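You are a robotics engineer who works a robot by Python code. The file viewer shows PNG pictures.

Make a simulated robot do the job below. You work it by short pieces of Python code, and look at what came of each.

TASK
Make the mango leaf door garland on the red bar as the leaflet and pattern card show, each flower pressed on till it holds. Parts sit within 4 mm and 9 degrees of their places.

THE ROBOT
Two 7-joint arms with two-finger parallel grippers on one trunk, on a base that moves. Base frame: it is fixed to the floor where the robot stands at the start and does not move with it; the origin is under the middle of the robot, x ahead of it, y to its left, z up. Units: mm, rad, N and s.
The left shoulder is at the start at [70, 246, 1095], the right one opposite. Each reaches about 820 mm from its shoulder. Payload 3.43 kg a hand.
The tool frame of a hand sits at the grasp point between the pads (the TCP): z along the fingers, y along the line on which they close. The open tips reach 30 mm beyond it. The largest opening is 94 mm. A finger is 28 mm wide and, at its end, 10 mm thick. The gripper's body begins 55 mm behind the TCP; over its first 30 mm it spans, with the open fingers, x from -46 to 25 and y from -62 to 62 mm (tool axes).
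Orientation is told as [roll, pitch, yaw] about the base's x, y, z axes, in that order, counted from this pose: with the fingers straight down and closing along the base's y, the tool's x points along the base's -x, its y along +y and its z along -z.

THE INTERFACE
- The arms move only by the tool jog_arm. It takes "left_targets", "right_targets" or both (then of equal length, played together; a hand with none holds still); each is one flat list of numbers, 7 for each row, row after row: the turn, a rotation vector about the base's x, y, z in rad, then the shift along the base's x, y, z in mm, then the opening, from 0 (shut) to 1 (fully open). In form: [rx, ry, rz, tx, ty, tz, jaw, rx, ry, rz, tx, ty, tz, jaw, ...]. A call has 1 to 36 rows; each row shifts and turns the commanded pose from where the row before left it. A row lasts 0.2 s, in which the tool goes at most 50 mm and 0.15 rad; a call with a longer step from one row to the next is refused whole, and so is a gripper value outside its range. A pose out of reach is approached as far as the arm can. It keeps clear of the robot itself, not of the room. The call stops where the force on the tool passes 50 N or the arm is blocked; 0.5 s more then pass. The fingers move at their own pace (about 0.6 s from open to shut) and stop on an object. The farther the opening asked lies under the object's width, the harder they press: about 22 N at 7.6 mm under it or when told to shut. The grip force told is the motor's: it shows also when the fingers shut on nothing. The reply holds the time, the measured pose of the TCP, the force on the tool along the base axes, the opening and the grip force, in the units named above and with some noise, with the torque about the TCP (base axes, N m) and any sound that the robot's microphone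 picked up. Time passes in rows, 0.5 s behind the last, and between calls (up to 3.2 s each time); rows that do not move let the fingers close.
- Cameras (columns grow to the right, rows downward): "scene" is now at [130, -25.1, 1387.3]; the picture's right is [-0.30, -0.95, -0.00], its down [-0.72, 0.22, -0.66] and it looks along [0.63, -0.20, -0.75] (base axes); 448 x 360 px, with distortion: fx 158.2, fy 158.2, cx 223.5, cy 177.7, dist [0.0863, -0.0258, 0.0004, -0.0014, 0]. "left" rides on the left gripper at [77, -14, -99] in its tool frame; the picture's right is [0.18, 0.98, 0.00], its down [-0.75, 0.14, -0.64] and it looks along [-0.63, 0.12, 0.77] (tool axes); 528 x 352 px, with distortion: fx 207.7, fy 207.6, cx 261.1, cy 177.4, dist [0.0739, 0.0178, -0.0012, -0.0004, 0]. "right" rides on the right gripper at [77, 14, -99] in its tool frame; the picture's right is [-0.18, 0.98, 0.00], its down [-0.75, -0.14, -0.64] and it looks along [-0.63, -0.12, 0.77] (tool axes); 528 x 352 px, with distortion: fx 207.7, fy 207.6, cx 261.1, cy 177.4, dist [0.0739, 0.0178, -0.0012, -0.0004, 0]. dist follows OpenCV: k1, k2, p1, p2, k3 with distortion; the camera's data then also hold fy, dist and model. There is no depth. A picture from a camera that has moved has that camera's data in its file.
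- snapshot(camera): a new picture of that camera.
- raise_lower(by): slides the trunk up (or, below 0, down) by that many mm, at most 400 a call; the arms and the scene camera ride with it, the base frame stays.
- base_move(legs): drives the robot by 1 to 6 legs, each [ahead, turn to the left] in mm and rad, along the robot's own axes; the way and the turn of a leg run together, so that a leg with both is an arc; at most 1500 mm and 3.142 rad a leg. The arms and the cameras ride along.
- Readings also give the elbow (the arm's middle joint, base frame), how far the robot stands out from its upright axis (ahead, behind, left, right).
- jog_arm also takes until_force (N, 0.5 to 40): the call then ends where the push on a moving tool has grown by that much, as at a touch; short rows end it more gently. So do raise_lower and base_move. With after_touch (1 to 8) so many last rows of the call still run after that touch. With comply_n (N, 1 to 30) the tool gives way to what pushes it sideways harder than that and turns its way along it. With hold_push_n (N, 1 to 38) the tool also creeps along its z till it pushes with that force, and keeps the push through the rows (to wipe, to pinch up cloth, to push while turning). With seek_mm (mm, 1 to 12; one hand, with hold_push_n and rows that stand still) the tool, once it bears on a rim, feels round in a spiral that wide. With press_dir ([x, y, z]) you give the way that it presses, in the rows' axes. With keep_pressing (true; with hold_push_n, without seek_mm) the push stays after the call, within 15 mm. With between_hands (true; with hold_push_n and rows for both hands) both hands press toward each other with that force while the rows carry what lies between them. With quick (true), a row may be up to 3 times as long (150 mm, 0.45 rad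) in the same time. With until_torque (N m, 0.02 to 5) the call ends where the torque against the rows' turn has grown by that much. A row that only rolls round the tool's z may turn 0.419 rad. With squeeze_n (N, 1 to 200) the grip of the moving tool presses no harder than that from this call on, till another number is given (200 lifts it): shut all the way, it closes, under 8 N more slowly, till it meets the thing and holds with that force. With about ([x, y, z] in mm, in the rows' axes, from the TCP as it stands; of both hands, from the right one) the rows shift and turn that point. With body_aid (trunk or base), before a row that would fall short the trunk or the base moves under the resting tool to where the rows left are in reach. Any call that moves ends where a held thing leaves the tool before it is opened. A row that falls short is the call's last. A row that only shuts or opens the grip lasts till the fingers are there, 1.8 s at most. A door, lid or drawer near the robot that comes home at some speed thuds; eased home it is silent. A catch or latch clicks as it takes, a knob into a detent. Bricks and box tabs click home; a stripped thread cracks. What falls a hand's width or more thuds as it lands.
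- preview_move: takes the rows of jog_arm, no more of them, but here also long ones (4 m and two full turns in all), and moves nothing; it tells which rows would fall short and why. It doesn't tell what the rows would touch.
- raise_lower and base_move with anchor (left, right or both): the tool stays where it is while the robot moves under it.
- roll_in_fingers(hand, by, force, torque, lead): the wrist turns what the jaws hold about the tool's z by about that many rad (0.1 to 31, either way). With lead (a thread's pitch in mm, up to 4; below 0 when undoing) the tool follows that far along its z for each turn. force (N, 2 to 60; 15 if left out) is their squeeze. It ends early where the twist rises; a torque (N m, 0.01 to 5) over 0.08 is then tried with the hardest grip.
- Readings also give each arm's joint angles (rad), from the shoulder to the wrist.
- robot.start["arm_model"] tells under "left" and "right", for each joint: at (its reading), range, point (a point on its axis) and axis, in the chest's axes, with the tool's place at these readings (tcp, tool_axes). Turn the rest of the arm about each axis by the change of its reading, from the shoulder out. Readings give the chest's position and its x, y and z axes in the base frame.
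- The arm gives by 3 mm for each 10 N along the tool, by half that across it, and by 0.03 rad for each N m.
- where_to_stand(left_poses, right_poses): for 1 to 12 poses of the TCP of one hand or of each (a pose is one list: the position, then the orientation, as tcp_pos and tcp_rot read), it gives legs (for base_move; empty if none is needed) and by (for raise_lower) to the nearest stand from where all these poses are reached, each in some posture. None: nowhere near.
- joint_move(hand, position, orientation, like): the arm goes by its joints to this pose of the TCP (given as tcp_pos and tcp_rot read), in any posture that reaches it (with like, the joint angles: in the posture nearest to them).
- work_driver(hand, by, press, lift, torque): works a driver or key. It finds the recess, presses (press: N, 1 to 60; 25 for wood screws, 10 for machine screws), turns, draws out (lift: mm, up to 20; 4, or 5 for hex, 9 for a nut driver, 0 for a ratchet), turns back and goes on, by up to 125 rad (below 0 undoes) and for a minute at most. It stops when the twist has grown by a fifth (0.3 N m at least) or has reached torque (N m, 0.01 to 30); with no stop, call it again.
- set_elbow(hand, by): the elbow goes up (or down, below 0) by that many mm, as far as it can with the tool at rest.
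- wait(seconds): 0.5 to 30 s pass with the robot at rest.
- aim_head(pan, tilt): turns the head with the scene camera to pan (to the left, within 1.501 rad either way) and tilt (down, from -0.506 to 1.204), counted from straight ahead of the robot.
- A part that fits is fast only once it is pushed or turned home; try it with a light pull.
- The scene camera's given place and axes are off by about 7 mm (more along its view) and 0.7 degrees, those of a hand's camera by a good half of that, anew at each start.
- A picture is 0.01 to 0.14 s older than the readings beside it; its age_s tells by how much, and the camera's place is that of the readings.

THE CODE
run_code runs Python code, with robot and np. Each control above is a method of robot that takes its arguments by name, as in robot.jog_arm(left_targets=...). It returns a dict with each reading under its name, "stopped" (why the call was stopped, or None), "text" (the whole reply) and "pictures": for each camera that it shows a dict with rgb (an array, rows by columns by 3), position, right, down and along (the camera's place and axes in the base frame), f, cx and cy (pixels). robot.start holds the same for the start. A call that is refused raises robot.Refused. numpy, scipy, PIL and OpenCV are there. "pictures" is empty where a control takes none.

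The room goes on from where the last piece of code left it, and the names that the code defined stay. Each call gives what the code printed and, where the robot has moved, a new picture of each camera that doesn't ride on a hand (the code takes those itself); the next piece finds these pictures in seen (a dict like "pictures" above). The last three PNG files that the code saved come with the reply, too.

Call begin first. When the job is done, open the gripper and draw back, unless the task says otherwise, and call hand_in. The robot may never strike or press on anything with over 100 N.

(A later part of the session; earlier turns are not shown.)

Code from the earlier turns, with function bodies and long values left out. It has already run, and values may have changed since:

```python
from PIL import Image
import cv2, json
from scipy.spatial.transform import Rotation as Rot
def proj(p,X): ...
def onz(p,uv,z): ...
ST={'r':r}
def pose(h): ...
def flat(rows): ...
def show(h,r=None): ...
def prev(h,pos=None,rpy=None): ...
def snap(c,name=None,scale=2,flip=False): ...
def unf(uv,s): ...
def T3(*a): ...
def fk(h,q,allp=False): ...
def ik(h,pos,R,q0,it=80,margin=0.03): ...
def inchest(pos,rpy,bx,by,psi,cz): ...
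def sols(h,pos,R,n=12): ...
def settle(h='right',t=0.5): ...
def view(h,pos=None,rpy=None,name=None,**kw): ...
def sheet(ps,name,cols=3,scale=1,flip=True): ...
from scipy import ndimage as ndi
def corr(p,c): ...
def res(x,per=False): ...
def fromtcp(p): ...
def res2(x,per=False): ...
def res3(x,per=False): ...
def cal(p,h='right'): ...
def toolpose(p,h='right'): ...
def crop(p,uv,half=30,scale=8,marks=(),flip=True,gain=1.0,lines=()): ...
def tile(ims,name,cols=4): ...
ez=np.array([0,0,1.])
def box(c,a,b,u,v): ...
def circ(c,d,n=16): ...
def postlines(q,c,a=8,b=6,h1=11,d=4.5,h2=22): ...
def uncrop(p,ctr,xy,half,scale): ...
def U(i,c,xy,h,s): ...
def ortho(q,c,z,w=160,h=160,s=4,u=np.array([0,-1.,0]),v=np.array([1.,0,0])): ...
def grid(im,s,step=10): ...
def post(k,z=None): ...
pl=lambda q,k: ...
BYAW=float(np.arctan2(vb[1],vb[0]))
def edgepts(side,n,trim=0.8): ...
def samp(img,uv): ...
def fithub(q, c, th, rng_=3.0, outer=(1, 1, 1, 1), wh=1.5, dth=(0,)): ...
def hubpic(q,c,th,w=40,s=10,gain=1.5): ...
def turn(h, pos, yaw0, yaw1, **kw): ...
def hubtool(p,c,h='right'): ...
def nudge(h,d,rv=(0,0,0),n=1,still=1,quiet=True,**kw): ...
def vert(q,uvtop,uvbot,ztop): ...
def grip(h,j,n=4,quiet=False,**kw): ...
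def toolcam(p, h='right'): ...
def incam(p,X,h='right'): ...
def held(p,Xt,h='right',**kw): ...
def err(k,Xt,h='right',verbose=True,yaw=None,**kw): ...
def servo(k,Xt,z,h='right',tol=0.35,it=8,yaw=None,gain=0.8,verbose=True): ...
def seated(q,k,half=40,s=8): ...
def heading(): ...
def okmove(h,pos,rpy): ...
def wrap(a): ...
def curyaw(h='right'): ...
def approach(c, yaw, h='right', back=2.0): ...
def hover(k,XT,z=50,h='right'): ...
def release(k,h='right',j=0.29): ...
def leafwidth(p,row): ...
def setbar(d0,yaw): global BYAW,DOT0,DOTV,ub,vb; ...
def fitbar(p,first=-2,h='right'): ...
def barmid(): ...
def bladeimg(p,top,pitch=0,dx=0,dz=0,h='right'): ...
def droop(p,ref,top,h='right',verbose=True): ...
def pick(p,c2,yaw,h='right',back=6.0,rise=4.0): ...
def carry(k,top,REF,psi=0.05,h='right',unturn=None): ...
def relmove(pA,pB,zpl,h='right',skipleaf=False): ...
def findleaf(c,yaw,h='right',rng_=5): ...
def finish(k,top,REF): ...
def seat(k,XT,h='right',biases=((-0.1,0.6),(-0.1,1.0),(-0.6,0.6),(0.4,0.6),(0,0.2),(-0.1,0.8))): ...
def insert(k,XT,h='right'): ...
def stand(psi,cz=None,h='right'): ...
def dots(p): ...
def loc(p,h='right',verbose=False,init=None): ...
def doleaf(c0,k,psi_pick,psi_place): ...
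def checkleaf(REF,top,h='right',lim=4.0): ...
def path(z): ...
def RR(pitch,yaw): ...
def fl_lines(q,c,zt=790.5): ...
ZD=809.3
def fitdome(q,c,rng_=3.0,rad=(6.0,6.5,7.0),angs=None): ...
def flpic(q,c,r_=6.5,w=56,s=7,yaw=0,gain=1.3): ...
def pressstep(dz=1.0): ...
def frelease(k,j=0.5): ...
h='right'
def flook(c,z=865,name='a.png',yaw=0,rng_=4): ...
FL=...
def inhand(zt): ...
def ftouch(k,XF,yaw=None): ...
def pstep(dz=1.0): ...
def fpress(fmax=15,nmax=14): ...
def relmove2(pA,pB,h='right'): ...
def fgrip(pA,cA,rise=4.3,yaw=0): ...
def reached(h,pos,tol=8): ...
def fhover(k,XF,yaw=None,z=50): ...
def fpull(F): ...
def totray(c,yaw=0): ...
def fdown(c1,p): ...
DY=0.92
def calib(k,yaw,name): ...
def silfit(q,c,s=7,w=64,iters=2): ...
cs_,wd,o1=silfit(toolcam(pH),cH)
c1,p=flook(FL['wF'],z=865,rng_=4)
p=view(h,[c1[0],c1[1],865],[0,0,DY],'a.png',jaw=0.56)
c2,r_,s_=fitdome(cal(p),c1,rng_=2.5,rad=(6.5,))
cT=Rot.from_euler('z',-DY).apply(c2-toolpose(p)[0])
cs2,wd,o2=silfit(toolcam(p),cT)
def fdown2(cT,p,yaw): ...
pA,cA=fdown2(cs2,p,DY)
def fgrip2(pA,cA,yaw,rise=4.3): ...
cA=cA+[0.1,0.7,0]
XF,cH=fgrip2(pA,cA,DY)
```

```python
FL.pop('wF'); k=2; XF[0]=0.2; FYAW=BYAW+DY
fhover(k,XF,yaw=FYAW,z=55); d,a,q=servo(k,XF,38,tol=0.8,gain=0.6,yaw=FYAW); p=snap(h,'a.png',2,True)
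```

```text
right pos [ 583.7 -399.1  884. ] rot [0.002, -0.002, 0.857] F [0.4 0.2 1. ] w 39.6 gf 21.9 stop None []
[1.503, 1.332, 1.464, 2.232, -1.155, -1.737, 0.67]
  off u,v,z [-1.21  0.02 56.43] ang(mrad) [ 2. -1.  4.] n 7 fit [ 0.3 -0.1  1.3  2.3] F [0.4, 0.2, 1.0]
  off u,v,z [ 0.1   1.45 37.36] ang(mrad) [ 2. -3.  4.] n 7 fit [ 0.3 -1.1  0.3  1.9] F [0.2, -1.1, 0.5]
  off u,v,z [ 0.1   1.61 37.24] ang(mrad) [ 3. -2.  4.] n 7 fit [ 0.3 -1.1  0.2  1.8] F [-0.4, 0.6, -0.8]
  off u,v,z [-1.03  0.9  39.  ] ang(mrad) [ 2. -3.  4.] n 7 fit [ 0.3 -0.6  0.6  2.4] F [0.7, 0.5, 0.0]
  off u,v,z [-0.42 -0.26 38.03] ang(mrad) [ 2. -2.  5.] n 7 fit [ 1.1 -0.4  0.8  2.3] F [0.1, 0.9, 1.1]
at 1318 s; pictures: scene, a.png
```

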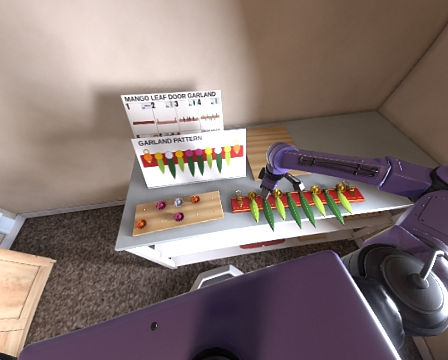

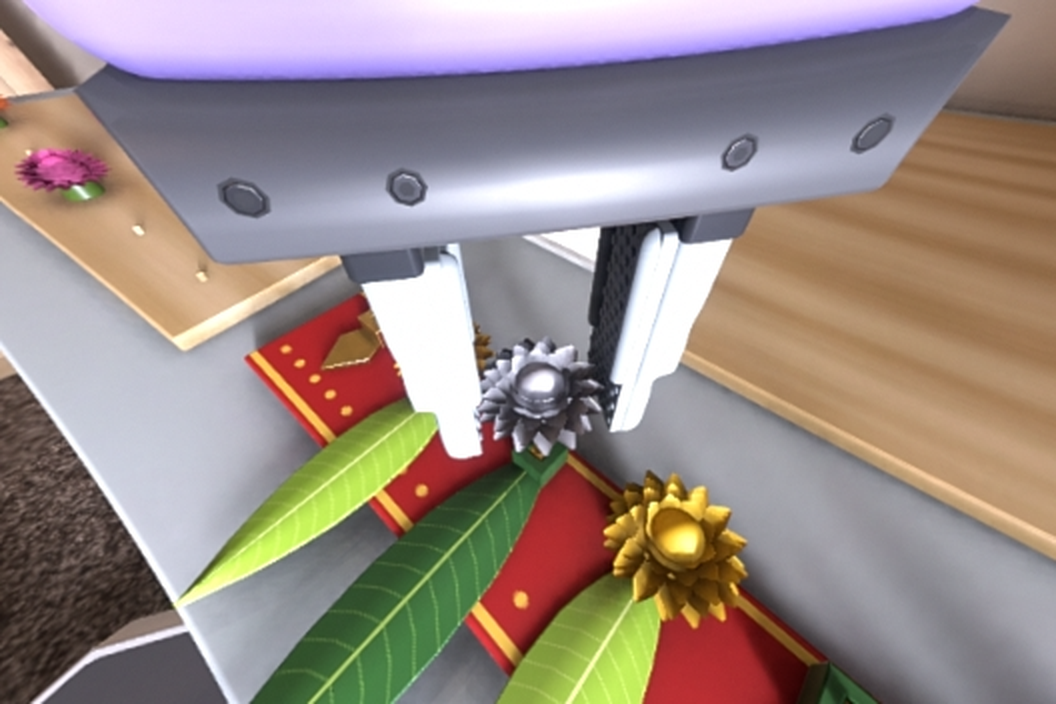

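```python
d,a,q=ftouch(k,XF,yaw=FYAW); p=snap(h,'a.png',2,True)
```

```text
off u,v,z [-0.41 -0.26 38.04] ang(mrad) [ 2. -2.  5.] n 7 fit [ 1.1 -0.4  0.8  2.4] F [0.1, 0.9, 1.1]
  off u,v,z [ 0.28 -0.11 24.5 ] ang(mrad) [ 2. -1.  4.] n 7 fit [-1.1 -1.1 -0.1  2.6] F [-0.1, 0.2, 0.4]
stopped None
  off u,v,z [-0.05 -0.52 13.97] ang(mrad) [-1. -3.  4.] n 7 fit [-0.3 -0.9  0.2  2.1] F [3.0, 0.2, 0.7]
at 1322 s; pictures: scene, a.png
```

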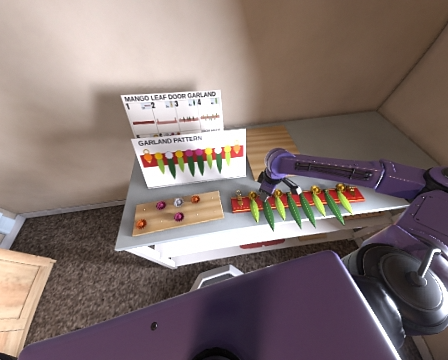

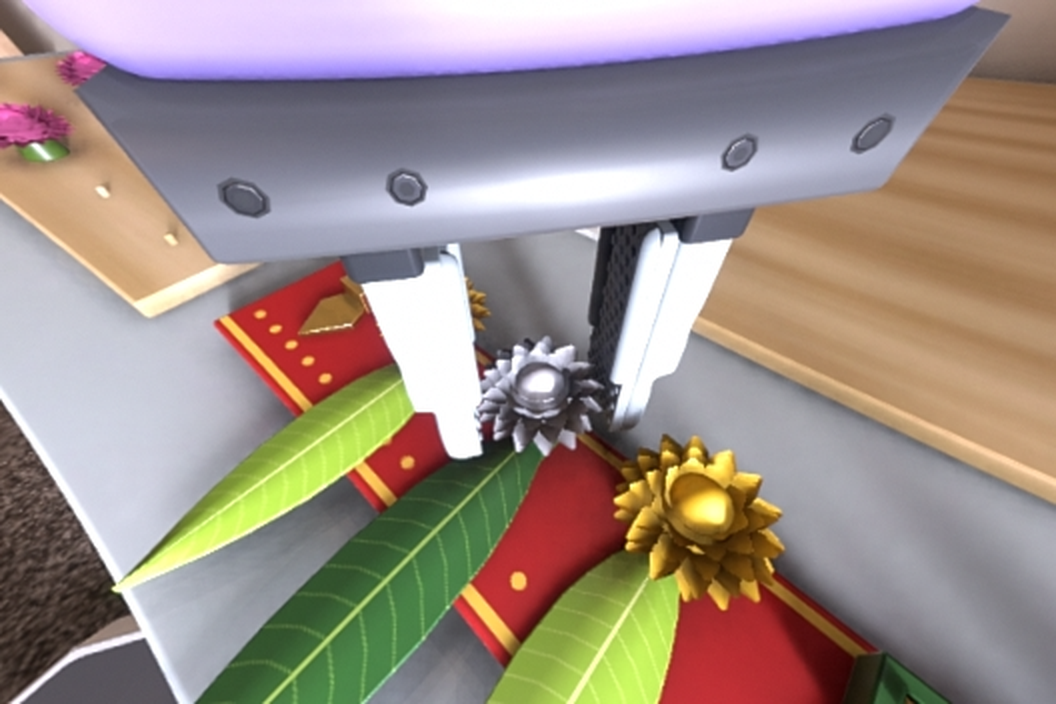

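```python
def frelease(k,j=0.5):
    grip(h,j,3,quiet=True); r=nudge(h,[0,0,25],n=6,still=0,until_force=5); print('lift',r['stopped']); nudge(h,[0,0,25],n=2); settle()
    p=snap(h,'b.png',2,True); q=loc(p,h,verbose=True)
    if q is None: q=cal(p)
    return flpic(q,post(k)+ez*29.5)
heard,d,F=fpress()
if heard:
    d,F=fpull(F); Image.fromarray(frelease(k,0.5)).save('c.png')
```

```text
u,v,z [-0.01 -0.38 12.69] F [0.91, -0.07, -0.24] w 39.6 [] None
  u,v,z [-0.1  -0.32 11.78] F [0.01, 0.02, 0.41] w 39.6 [] None
  u,v,z [ 0.02  0.12 12.19] F [0.89, -1.03, 4.0] w 39.6 ['heard: snap'] None
  u,v,z [ 0.02  0.14 12.18] F [0.28, 0.58, 7.1] w 39.6 [] None
  u,v,z [ 0.01  0.15 12.17] F [-0.01, 0.66, 9.14] w 39.6 [] None
  u,v,z [ 0.04  0.14 12.15] F [2.08, -0.28, 11.86] w 39.6 [] None
  u,v,z [ 0.06  0.16 12.17] F [-0.07, -1.45, 12.43] w 39.6 [] None
  u,v,z [ 0.06  0.17 12.13] F [1.32, -2.84, 14.84] w 39.6 [] None
  u,v,z [ 0.07  0.19 12.14] F [-0.33, -0.12, 14.02] w 39.6 [] None
  u,v,z [ 0.07  0.29 11.99] F [-1.26, -2.93, 21.48] w 39.6 [] None
snap heard True
  u,v,z [ 0.08  0.29 12.01] F [1.64, 2.1, 2.2] w 39.6 [] None
  u,v,z [ 0.1   0.27 12.15] F [1.59, 2.3, -0.17] w 39.6 [] None
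  u,v,z [ 0.12  0.27 12.14] F [-0.36, 0.02, -0.22] w 39.6 [] None
  u,v,z [ 0.13  0.27 12.15] F [-0.72, 0.07, -0.23] w 39.6 [] None
  u,v,z [ 0.07  0.3  11.88] F [-1.25, -1.85, -2.47] w 39.6 [] None
pull -2.47 rise -0.1289111506351901
  u,v,z [ 0.11  0.3  12.01] F [-0.65, 2.31, -0.45] w 39.6 [] None
lift None
loc [-0.25  0.38  0.47  0.24  0.01  2.72] 7 7 0.09
at 1347 s; pictures: scene, b.png, c.png
```

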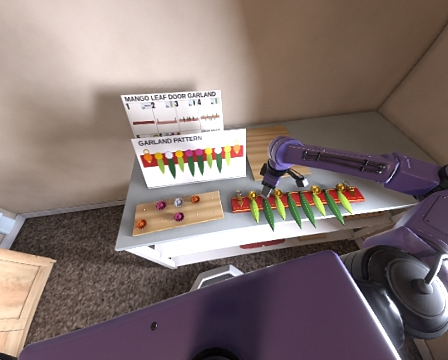

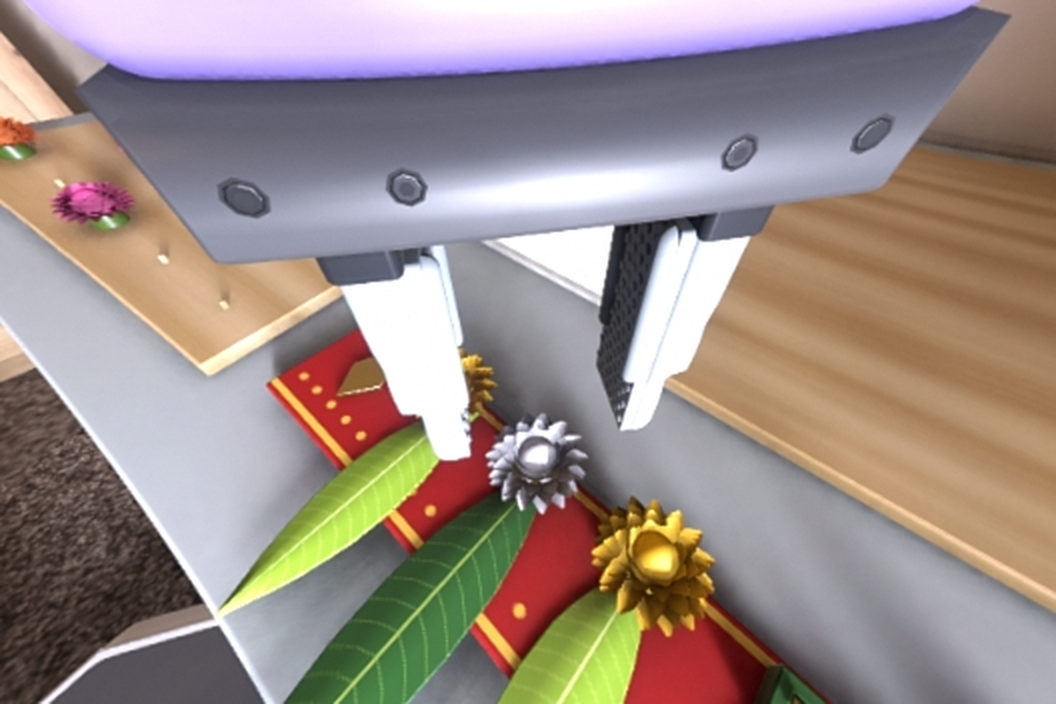

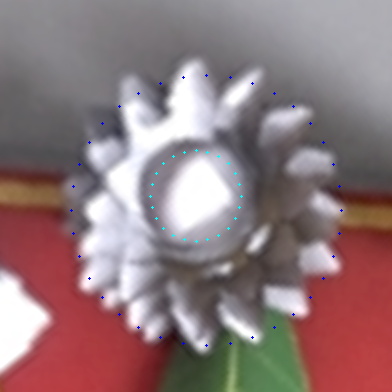

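```python
def flook2(name,yaw):
    c=FL[name]; totray(c,yaw=yaw)
    p=view(h,[c[0],c[1],865],[0,0,yaw],'a.png',jaw=0.55); reached(h,[c[0],c[1],865])
    cT=Rot.from_euler('z',-yaw).apply(np.array([c[0],c[1],ZD])-toolpose(p)[0])
    cd,r_,s_=fitdome(toolcam(p),cT,rng_=4,rad=(6.5,)); cs,wd,o=silfit(toolcam(p),cd-[0.8,0.5,0],iters=3); print('guess',cT,'dome',cd,'outline',cs,wd)
    Image.fromarray(o).save('b.png'); return cs,p
DY2=0.86
cs,p=flook2('wB',DY2)
```

```text
guess [  1.59   2.34 -56.87] dome [  4.44   2.84 -56.87] outline [  3.01   2.28 -56.87] [39.9 40.7 41.1 40.4 38.9]
at 1352 s; pictures: scene, a.png, b.png
```

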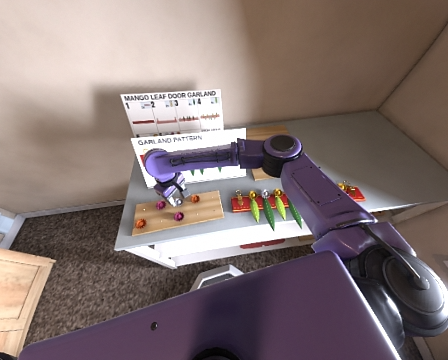

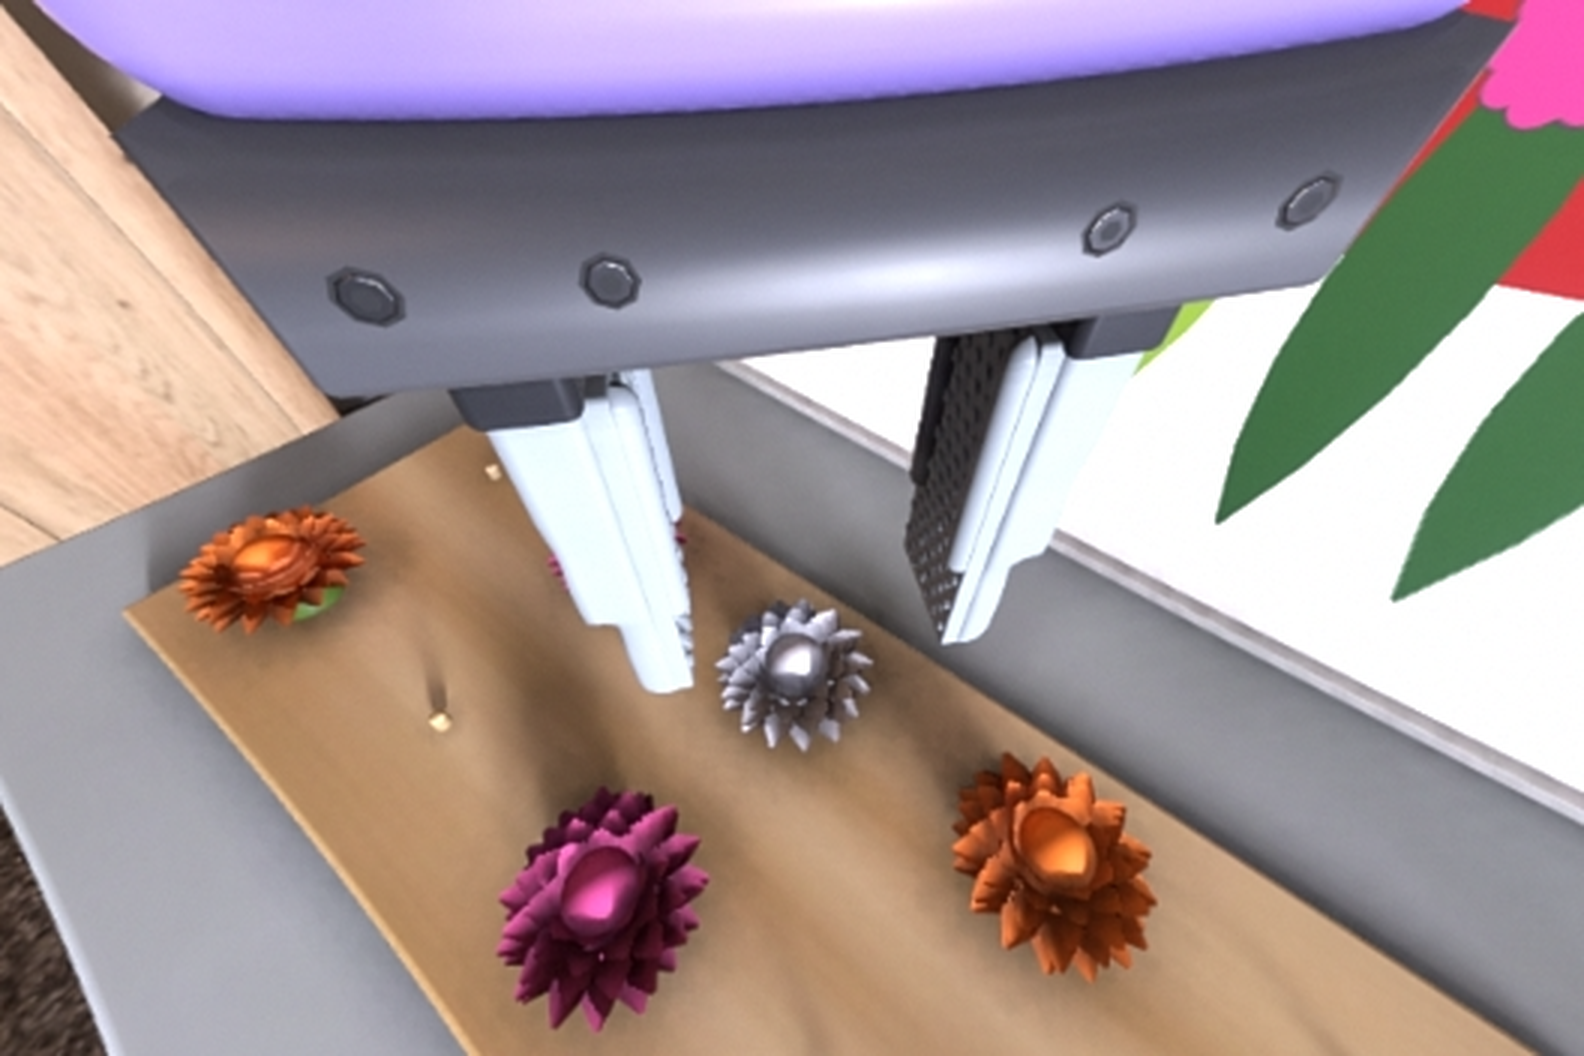

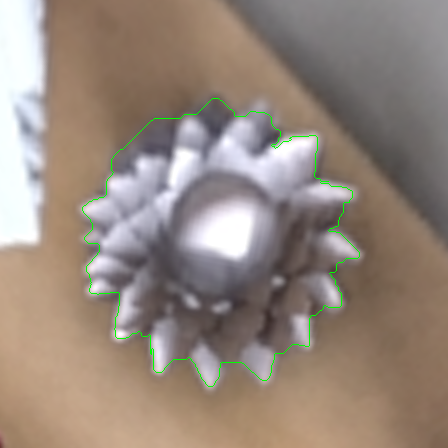

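```python
def fpick2(cs,p,yaw):
    global pA,cA,XF,cH
    pA,cA=fdown2(cs+[0.6,0,0],p,yaw); tz=pose(h)[0][2]
    if abs(tz-820.0)<2 and np.hypot(cA[0]-0.7,cA[1]+0.5)<3.5:
        XF,cH=fgrip2(pA,cA,yaw); print(XF); return True
    print('not gripped'); return False
ok=fpick2(cs,p,DY2)
```

```text
right pos [617.1 -33.5 820.5] rot [0.0, -0.001, 0.864] F [-0.4  0.9  1.4] w 51.8 gf 0.1 stop stopped in row 14 (right hand): the force on the tool changed by as much as was asked; the commanded pose now lies on the row's line, as far along as the tool got []
touch True [617.1 -33.4 820.5] [0.5, -0.6, 0.7] outline in hand [ -1.63  -1.46 -11.8 ] [41.4 42.3 42.  39.8 38.1]
rise [-2.47 -0.2   4.41 -0.99 -0.51 -0.77] 115 120 by readings 5.449340228614119
right pos [615.5 -35.7 824.8] rot [0.0, 0.003, 0.856] F [ 0.6 -0.1  0.1] w 39.3 gf 21.7 stop None []
rise after grip [-2.58 -0.44  4.03 -1.13  0.59 -9.34] 114 120 by readings 5.284803711722134
right pos [616.4 -35.9 854.3] rot [0.0, 0.0, 0.855] F [ 0.3 -0.2  0.4] w 39.3 gf 21.9 stop None []
in hand [  1.27  -1.02 -15.83] [40.4 41.6 40.9 40.7 39.1] expected x 0.9473538462920401
dome [  3.32  -0.05 -15.83]
[  0.37  -0.7  -34.33]
at 1366 s; pictures: scene, c.png, a.png, b.png
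```

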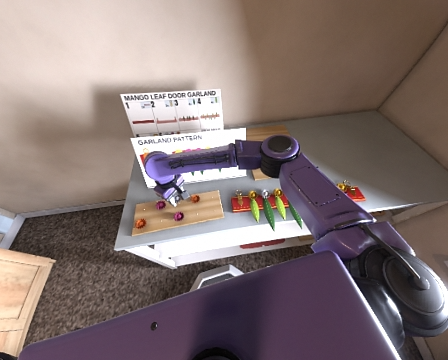

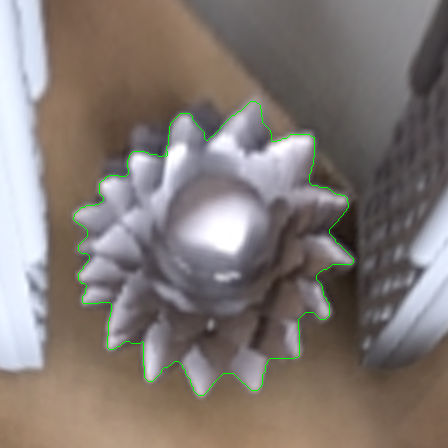

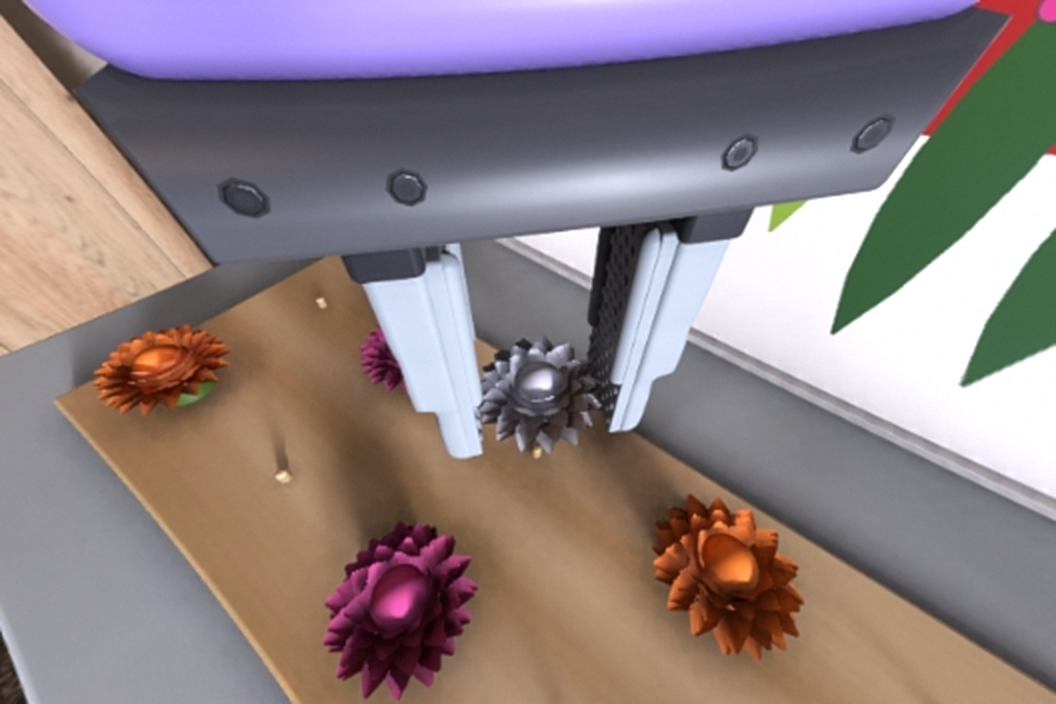

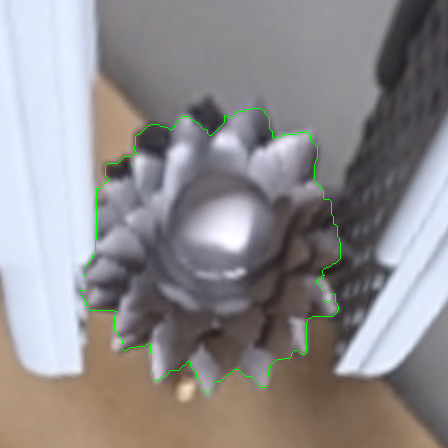

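```python
FL.pop('wB'); k=7; FYAW=BYAW+0.88
def fplace(k,XF,yaw):
    fhover(k,XF,yaw=yaw,z=55); d,a,q=servo(k,XF,38,tol=1.0,gain=0.6,yaw=yaw)
    assert np.hypot(d[0],d[1])<2
    d,a,q=ftouch(k,XF,yaw=yaw); p=snap(h,'a.png',2,True); return d
d=fplace(k,XF,FYAW)
```

```text
right pos [ 566.9 -669.8  882.4] rot [0.002, -0.001, 0.813] F [ 0.1  0.3 -0.4] w 39.3 gf 21.8 stop None []
[1.602, 1.833, 1.393, 1.887, -1.096, -1.723, -0.145]
  off u,v,z [-1.77  2.12 55.73] ang(mrad) [ 2. -2. -0.] n 7 fit [ 1.   0.9 -0.1  2.1] F [0.1, 0.3, -0.4]
  off u,v,z [-0.57 -0.17 38.13] ang(mrad) [ 2. -2. -0.] n 8 fit [ 0.6 -0.2  1.   0.3] F [0.4, -0.5, 0.8]
  off u,v,z [-0.57 -0.17 38.13] ang(mrad) [ 2. -2. -0.] n 8 fit [ 0.6 -0.1  1.   0.3] F [0.4, -0.5, 0.8]
  off u,v,z [ 1.62 -0.2  22.53] ang(mrad) [ 3. -1. -0.] n 8 fit [ 0.4 -0.1 -0.7  1.3] F [-0.2, -0.2, 0.3]
  off u,v,z [ 0.84 -0.06 23.13] ang(mrad) [ 3. -2.  1.] n 8 fit [ 1.6  0.6 -0.9  0.9] F [-0.4, 0.0, -0.5]
  off u,v,z [-0.17  0.18 23.23] ang(mrad) [ 3. -2.  0.] n 8 fit [0.9 0.3 0.4 2.5] F [0.5, -0.2, 0.3]
right pos [ 565.5 -670.2  846.5] rot [0.002, -0.001, 0.813] F [-0.5 -0.6 -1.3] w 39.3 gf 22.2 stop stopped in row 16 (right hand): the force on the tool changed by as much as was asked; the commanded pose now lies on the row's line, as far along as the tool got []
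stopped stopped in row 16 (right hand): the force on the tool changed by as much as was asked; the commanded pose now lies on the row's line, as far along as the tool got
  off u,v,z [-0.2  -0.1  17.63] ang(mrad) [ 2.  1. -0.] n 9 fit [ 0.4 -0.2  0.2  1.4] F [-0.4, -1.3, -0.3]
at 1380 s; pictures: scene, a.png
```

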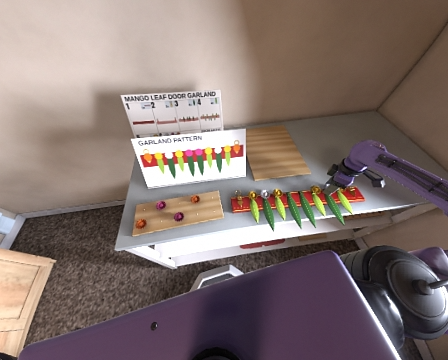

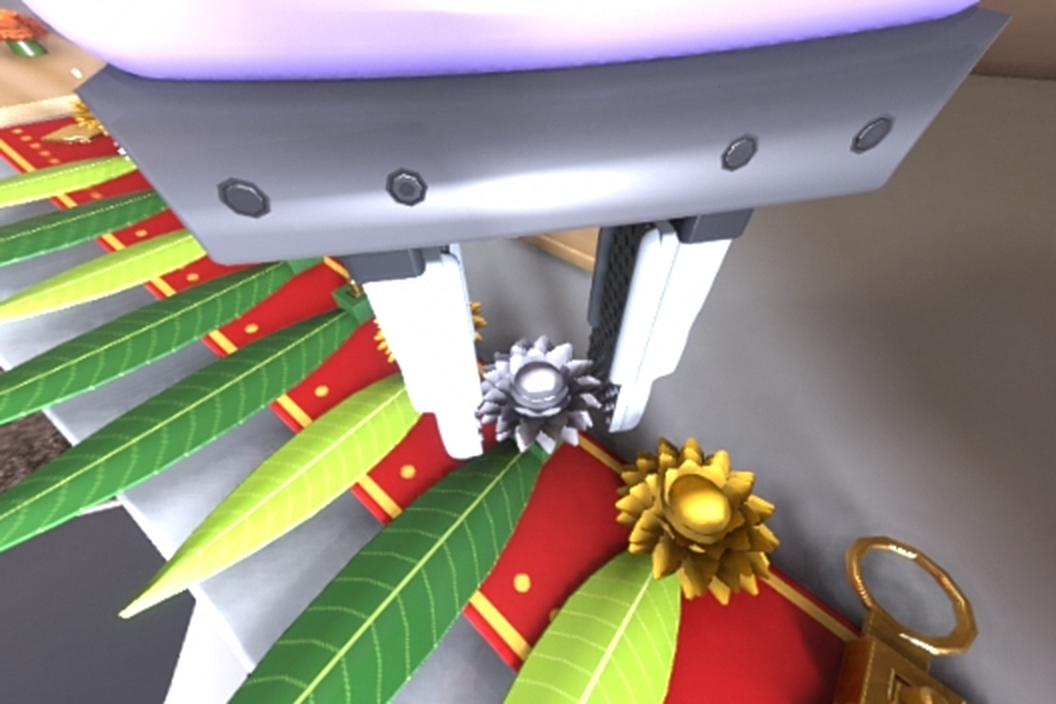

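```python
heard,d,F=fpress(fmax=7,nmax=12)
```

```text
u,v,z [-0.27 -0.2  16.58] F [-1.03, -2.41, 0.86] w 39.3 [] None
  u,v,z [-0.01 -0.79 15.67] F [0.64, -1.03, -0.2] w 39.3 [] None
  u,v,z [ 0.08 -0.88 14.21] F [2.21, -1.59, 0.88] w 39.3 [] None
  u,v,z [-0.19 -0.6  13.81] F [0.51, -1.9, -0.11] w 39.3 [] None
  u,v,z [-0.15 -0.37 13.56] F [0.25, -0.49, -0.02] w 39.5 [] None
  u,v,z [ 0.29 -0.36 12.09] F [0.37, -1.99, 2.41] w 39.1 ['heard: snap'] None
  u,v,z [ 0.32 -0.37 12.09] F [-0.12, -1.86, 5.52] w 39.1 [] None
  u,v,z [ 0.3  -0.36 12.06] F [0.24, -2.07, 7.41] w 39.1 [] None
snap heard True
at 1391 s; pictures: scene
```

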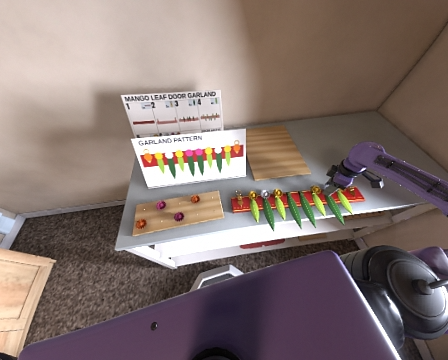

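```python
_,d,F=fpress(); d,F=fpull(F); Image.fromarray(frelease(k,0.5)).save('c.png'); os.replace('b.png','d.png') if 'os' in globals() else None
cs,p=flook2('mF',DY)
```

```text
u,v,z [ 0.32 -0.35 12.11] F [-0.06, -2.72, 9.45] w 39.1 [] None
  u,v,z [ 0.33 -0.35 12.05] F [-0.45, -2.58, 11.58] w 39.1 [] None
  u,v,z [ 0.36 -0.32 12.02] F [-0.5, -3.07, 13.64] w 39.1 [] None
  u,v,z [ 0.36 -0.3  11.98] F [-0.75, -1.24, 15.66] w 39.1 [] None
snap heard False
  u,v,z [ 0.38 -0.29 11.99] F [-1.7, 3.44, 2.48] w 39.1 [] None
  u,v,z [ 0.34 -0.29 11.96] F [0.21, 2.3, -0.13] w 39.1 [] None
  u,v,z [ 0.35 -0.3  11.99] F [-0.26, 2.18, -2.61] w 39.1 [] None
pull -2.61 rise 0.0001431482174893972
  u,v,z [ 0.35 -0.29 11.93] F [0.02, 2.3, -0.81] w 39.1 [] None
lift None
loc [ 0.48  0.25  0.58  0.69 -0.1   2.18] 8 8 0.09
guess [ -0.92   1.11 -53.8 ] dome [  1.97   2.74 -53.8 ] outline [  0.72   2.1  -53.8 ] [39.6 40.7 41.1 40.  38.4]
at 1412 s; pictures: scene, c.png, a.png, b.png
```

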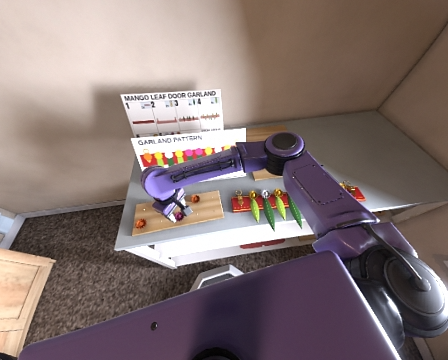

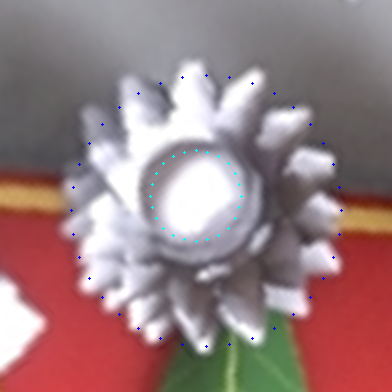

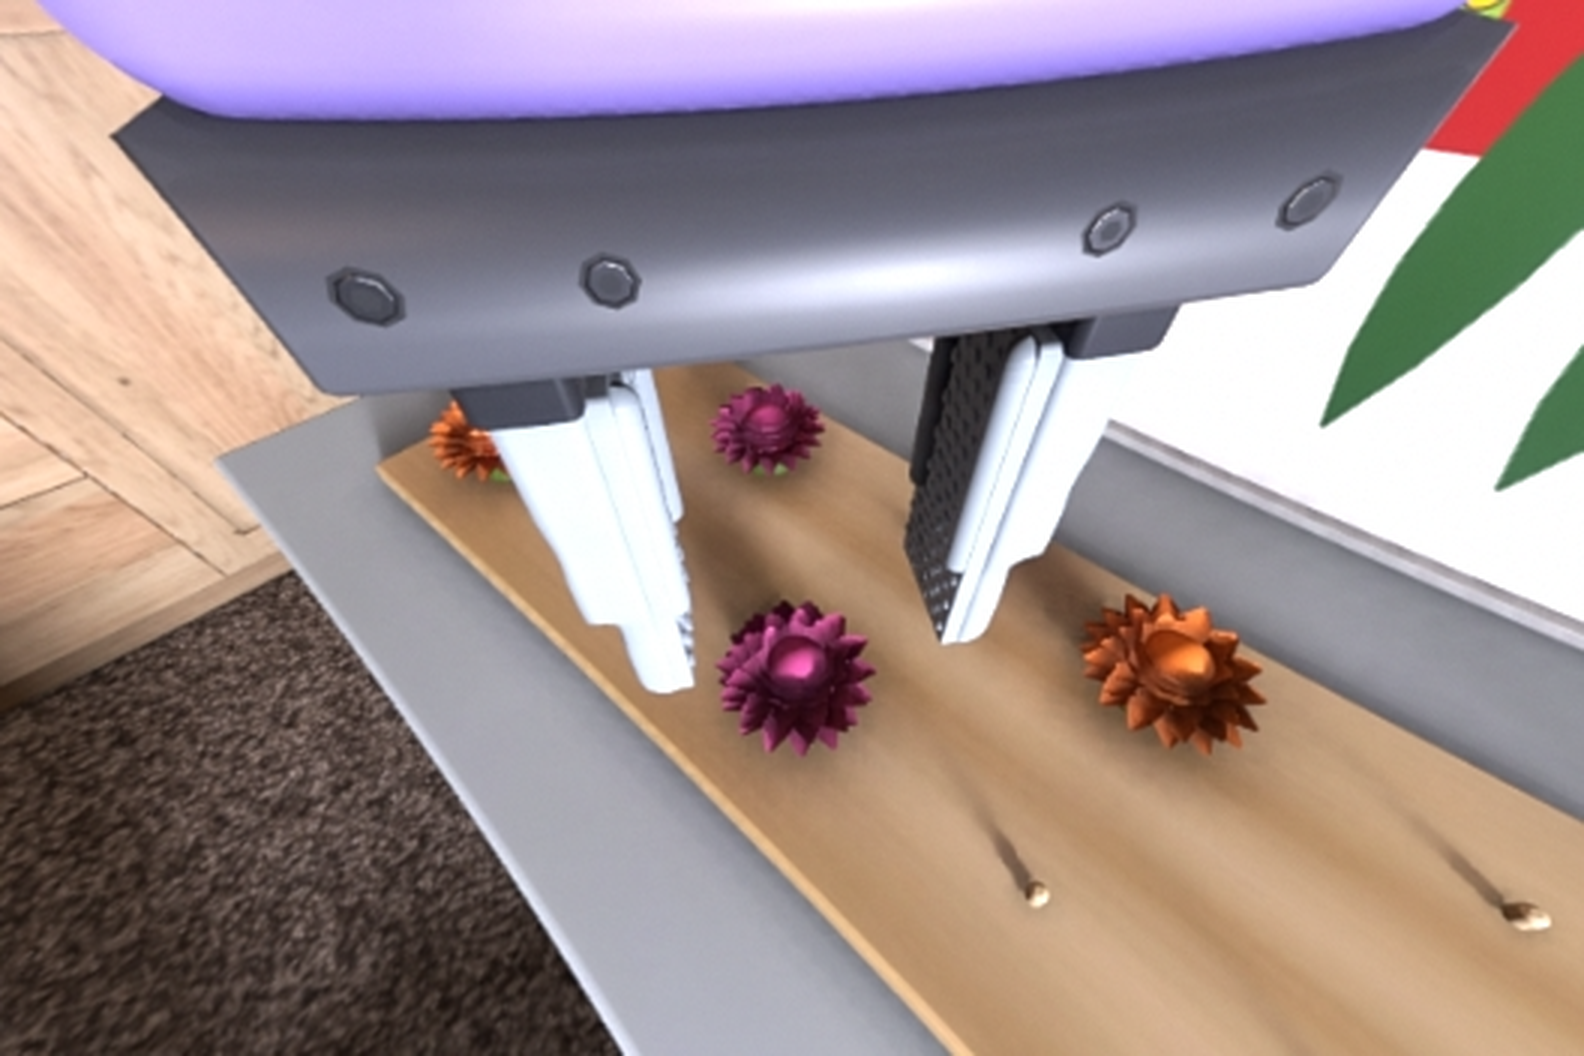

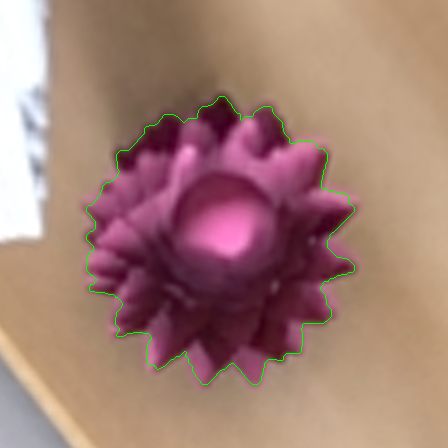

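```python
ok=fpick2(cs,p,DY)
```

```text
right pos [550.3 -38.2 819.5] rot [0.001, 0.005, 0.921] F [-0.2 -0.6  1.1] w 51.4 gf 0.1 stop stopped in row 16 (right hand): the force on the tool changed by as much as was asked; the commanded pose now lies on the row's line, as far along as the tool got []
touch True [550.3 -38.2 819.6] [-0.6, -0.2, 1.2] outline in hand [  1.99  -1.78 -11.8 ] [41.9 42.4 41.6 40.9 38.4]
rise [ 1.24 -1.58  4.88  0.8  -1.73 -0.09] 61 66 by readings 3.160302138020029
right pos [553.6 -37.8 824.8] rot [0.004, 0.006, 0.922] F [-0.5 -0.2 -0.4] w 39.8 gf 22.1 stop None []
rise after grip [ 1.4  -1.4   4.65  0.98 -1.2   0.1 ] 61 66 by readings 2.9152224079286952
right pos [552.4 -37.1 853.7] rot [0.005, 0.005, 0.922] F [0.3 0.5 0.2] w 39.8 gf 21.9 stop None []
in hand [  0.6   -0.88 -16.45] [40.3 42.1 41.7 40.4 38.5] expected x 0.5896821704002599
dome [  1.67   0.03 -16.45]
[ -0.3   -0.7  -34.95]
at 1426 s; pictures: scene, c.png, a.png, b.png
```

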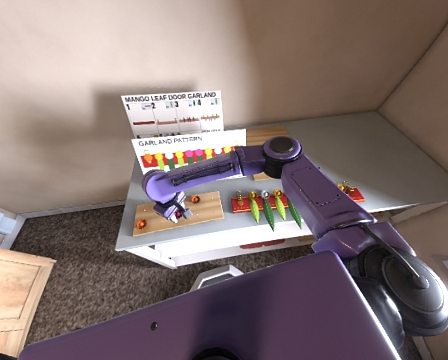

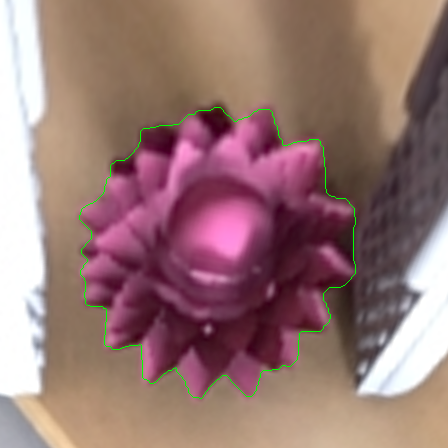

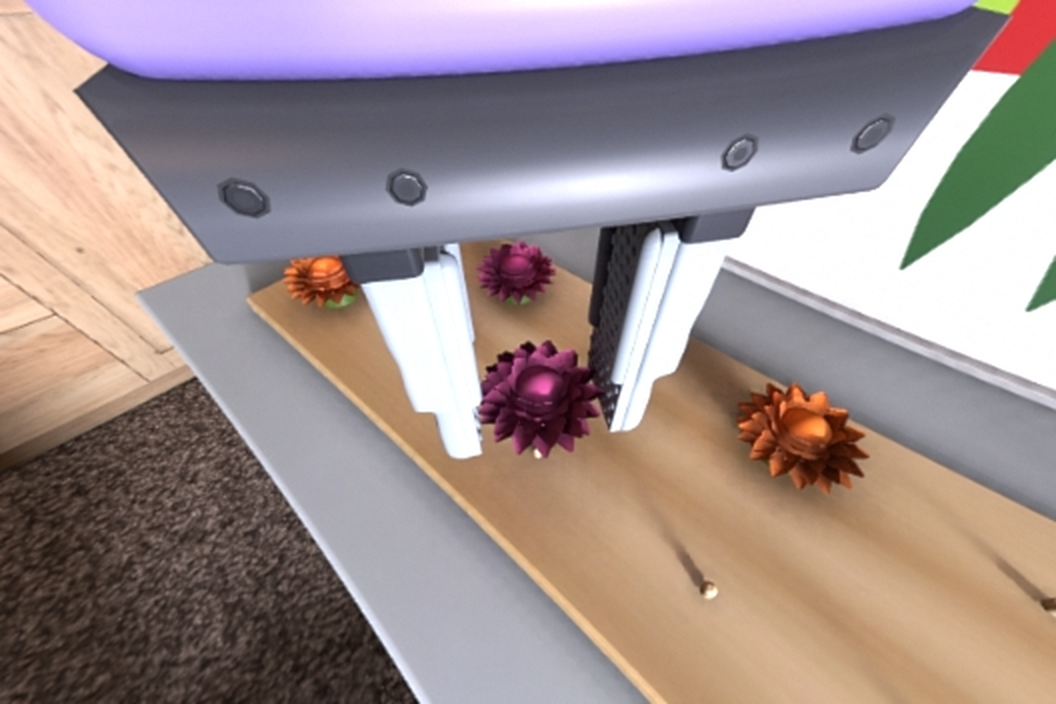

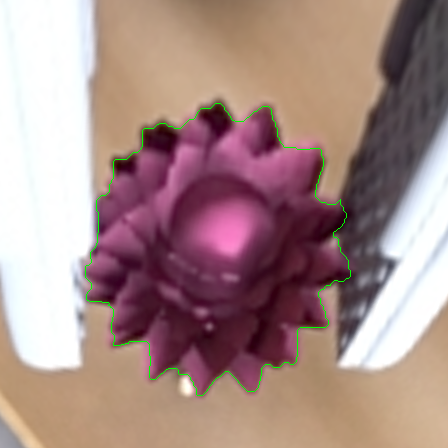

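```python
FL.pop('mF'); k=4; FYAW=BYAW+DY
d=fplace(k,XF,FYAW)
heard,d,F=fpress(fmax=7,nmax=12)
```

```text
right pos [ 576.7 -505.7  884.9] rot [0.0, 0.001, 0.857] F [ 0.7 -0.2  0.5] w 39.8 gf 21.6 stop None []
[1.592, 1.623, 1.384, 2.189, -1.14, -1.726, 0.33]
  off u,v,z [-2.92  0.61 56.23] ang(mrad) [ 2. -1.  2.] n 9 fit [ 0.4 -0.4  0.3  2.9] F [0.7, -0.2, 0.5]
  off u,v,z [ 0.1  -1.83 37.44] ang(mrad) [ 2. -2.  2.] n 9 fit [0.8 1.1 0.  2. ] F [-1.1, -0.9, -1.2]
  off u,v,z [-0.09 -0.89 37.98] ang(mrad) [-0. -3.  2.] n 9 fit [0.3 1.4 0.1 3.1] F [-0.3, -0.9, 0.2]
  off u,v,z [-0.09 -0.89 37.96] ang(mrad) [-0. -3.  2.] n 9 fit [0.3 1.4 0.1 3.1] F [-0.3, -0.9, 0.2]
  off u,v,z [ 0.7   0.47 24.96] ang(mrad) [ 3. -1.  3.] n 9 fit [ 0.4 -0.7  0.5  2.8] F [0.3, 0.4, 0.0]
  off u,v,z [ 0.32  0.23 24.38] ang(mrad) [ 3. -1.  2.] n 9 fit [ 0.4 -0.7  0.4  2.6] F [0.9, 0.8, -0.5]
right pos [ 578.  -508.9  846.4] rot [0.0, 0.001, 0.857] F [-0.9 -0.6 -0.1] w 39.8 gf 21.8 stop stopped in row 13 (right hand): the force on the tool changed by as much as was asked; the commanded pose now lies on the row's line, as far along as the tool got []
stopped stopped in row 13 (right hand): the force on the tool changed by as much as was asked; the commanded pose now lies on the row's line, as far along as the tool got
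  off u,v,z [ 0.    0.62 17.83] ang(mrad) [ 2. -2.  2.] n 9 fit [0.8 2.1 0.3 3.3] F [-1.0, -0.1, -0.2]
  u,v,z [ 0.06  0.52 16.52] F [-0.62, 0.08, 0.99] w 39.8 [] None
  u,v,z [ 0.45  0.23 15.74] F [0.02, 1.04, 0.25] w 39.8 [] None
  u,v,z [-0.37  0.31 14.4 ] F [-0.27, -0.21, 0.15] w 39.8 [] None
  u,v,z [-0.31  0.27 13.53] F [-0.04, -0.4, -0.33] w 39.8 [] None
  u,v,z [-0.3   0.29 12.36] F [0.08, -0.26, 0.03] w 39.8 [] None
  u,v,z [-0.54  0.22 11.43] F [-0.4, -2.15, 0.96] w 39.8 [] None
  u,v,z [-0.24  0.08 11.82] F [-0.26, -2.3, 5.55] w 39.8 ['heard: snap'] None
  u,v,z [ 0.02 -0.   11.98] F [-0.21, -1.2, 7.21] w 39.8 [] None
snap heard True
at 1449 s; pictures: scene, a.png
```

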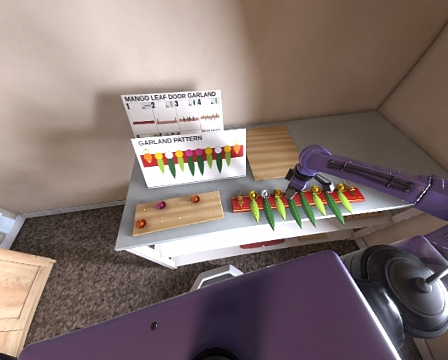

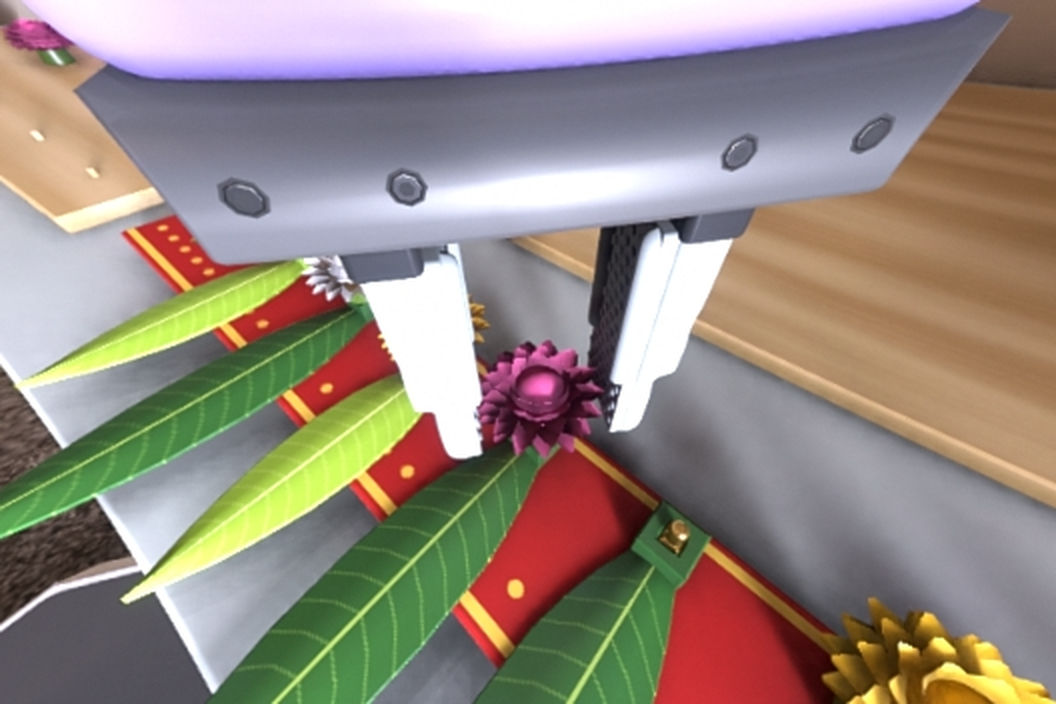

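```python
_,d,F=fpress(); d,F=fpull(F); Image.fromarray(frelease(k,0.5)).save('c.png')
cs,p=flook2('mB',DY)
print(robot.preview_move(right_targets=[0,0,0,3,3,-52,0.55])['text'], ST['r']['right_joint angles'])
```

```text
u,v,z [ 0.01  0.01 11.96] F [0.09, -0.62, 9.52] w 39.8 [] None
  u,v,z [ 0.02  0.02 11.96] F [-2.13, -2.32, 9.79] w 39.8 [] None
  u,v,z [ 0.01  0.03 11.95] F [-3.12, -0.25, 12.03] w 39.8 [] None
  u,v,z [ 0.    0.05 11.85] F [-0.54, -0.93, 14.01] w 39.8 [] None
  u,v,z [-0.02  0.14 11.7 ] F [-1.39, -1.44, 18.28] w 39.7 [] None
snap heard False
  u,v,z [-0.03  0.14 11.75] F [2.07, 1.27, 2.01] w 39.7 [] None
  u,v,z [-0.02  0.12 11.81] F [1.86, 1.7, -2.33] w 39.7 [] None
pull -2.33 rise 0.06667960790628058
  u,v,z [-0.02  0.12 11.75] F [-0.27, -0.15, 2.32] w 39.7 [] None
lift None
loc [ 2.13  2.67  0.13  2.   -0.29  2.31] 9 9 0.07
guess [  0.74  -1.18 -58.43] dome [  2.82  -1.31 -58.43] outline [  1.54  -2.16 -58.43] [39.7 40.4 41.3 39.6 38.5]
every row is in reach [1.504, -0.204, 1.426, 1.108, -1.045, -1.717, 1.007]
at 1469 s; pictures: scene, c.png, a.png, b.png
```

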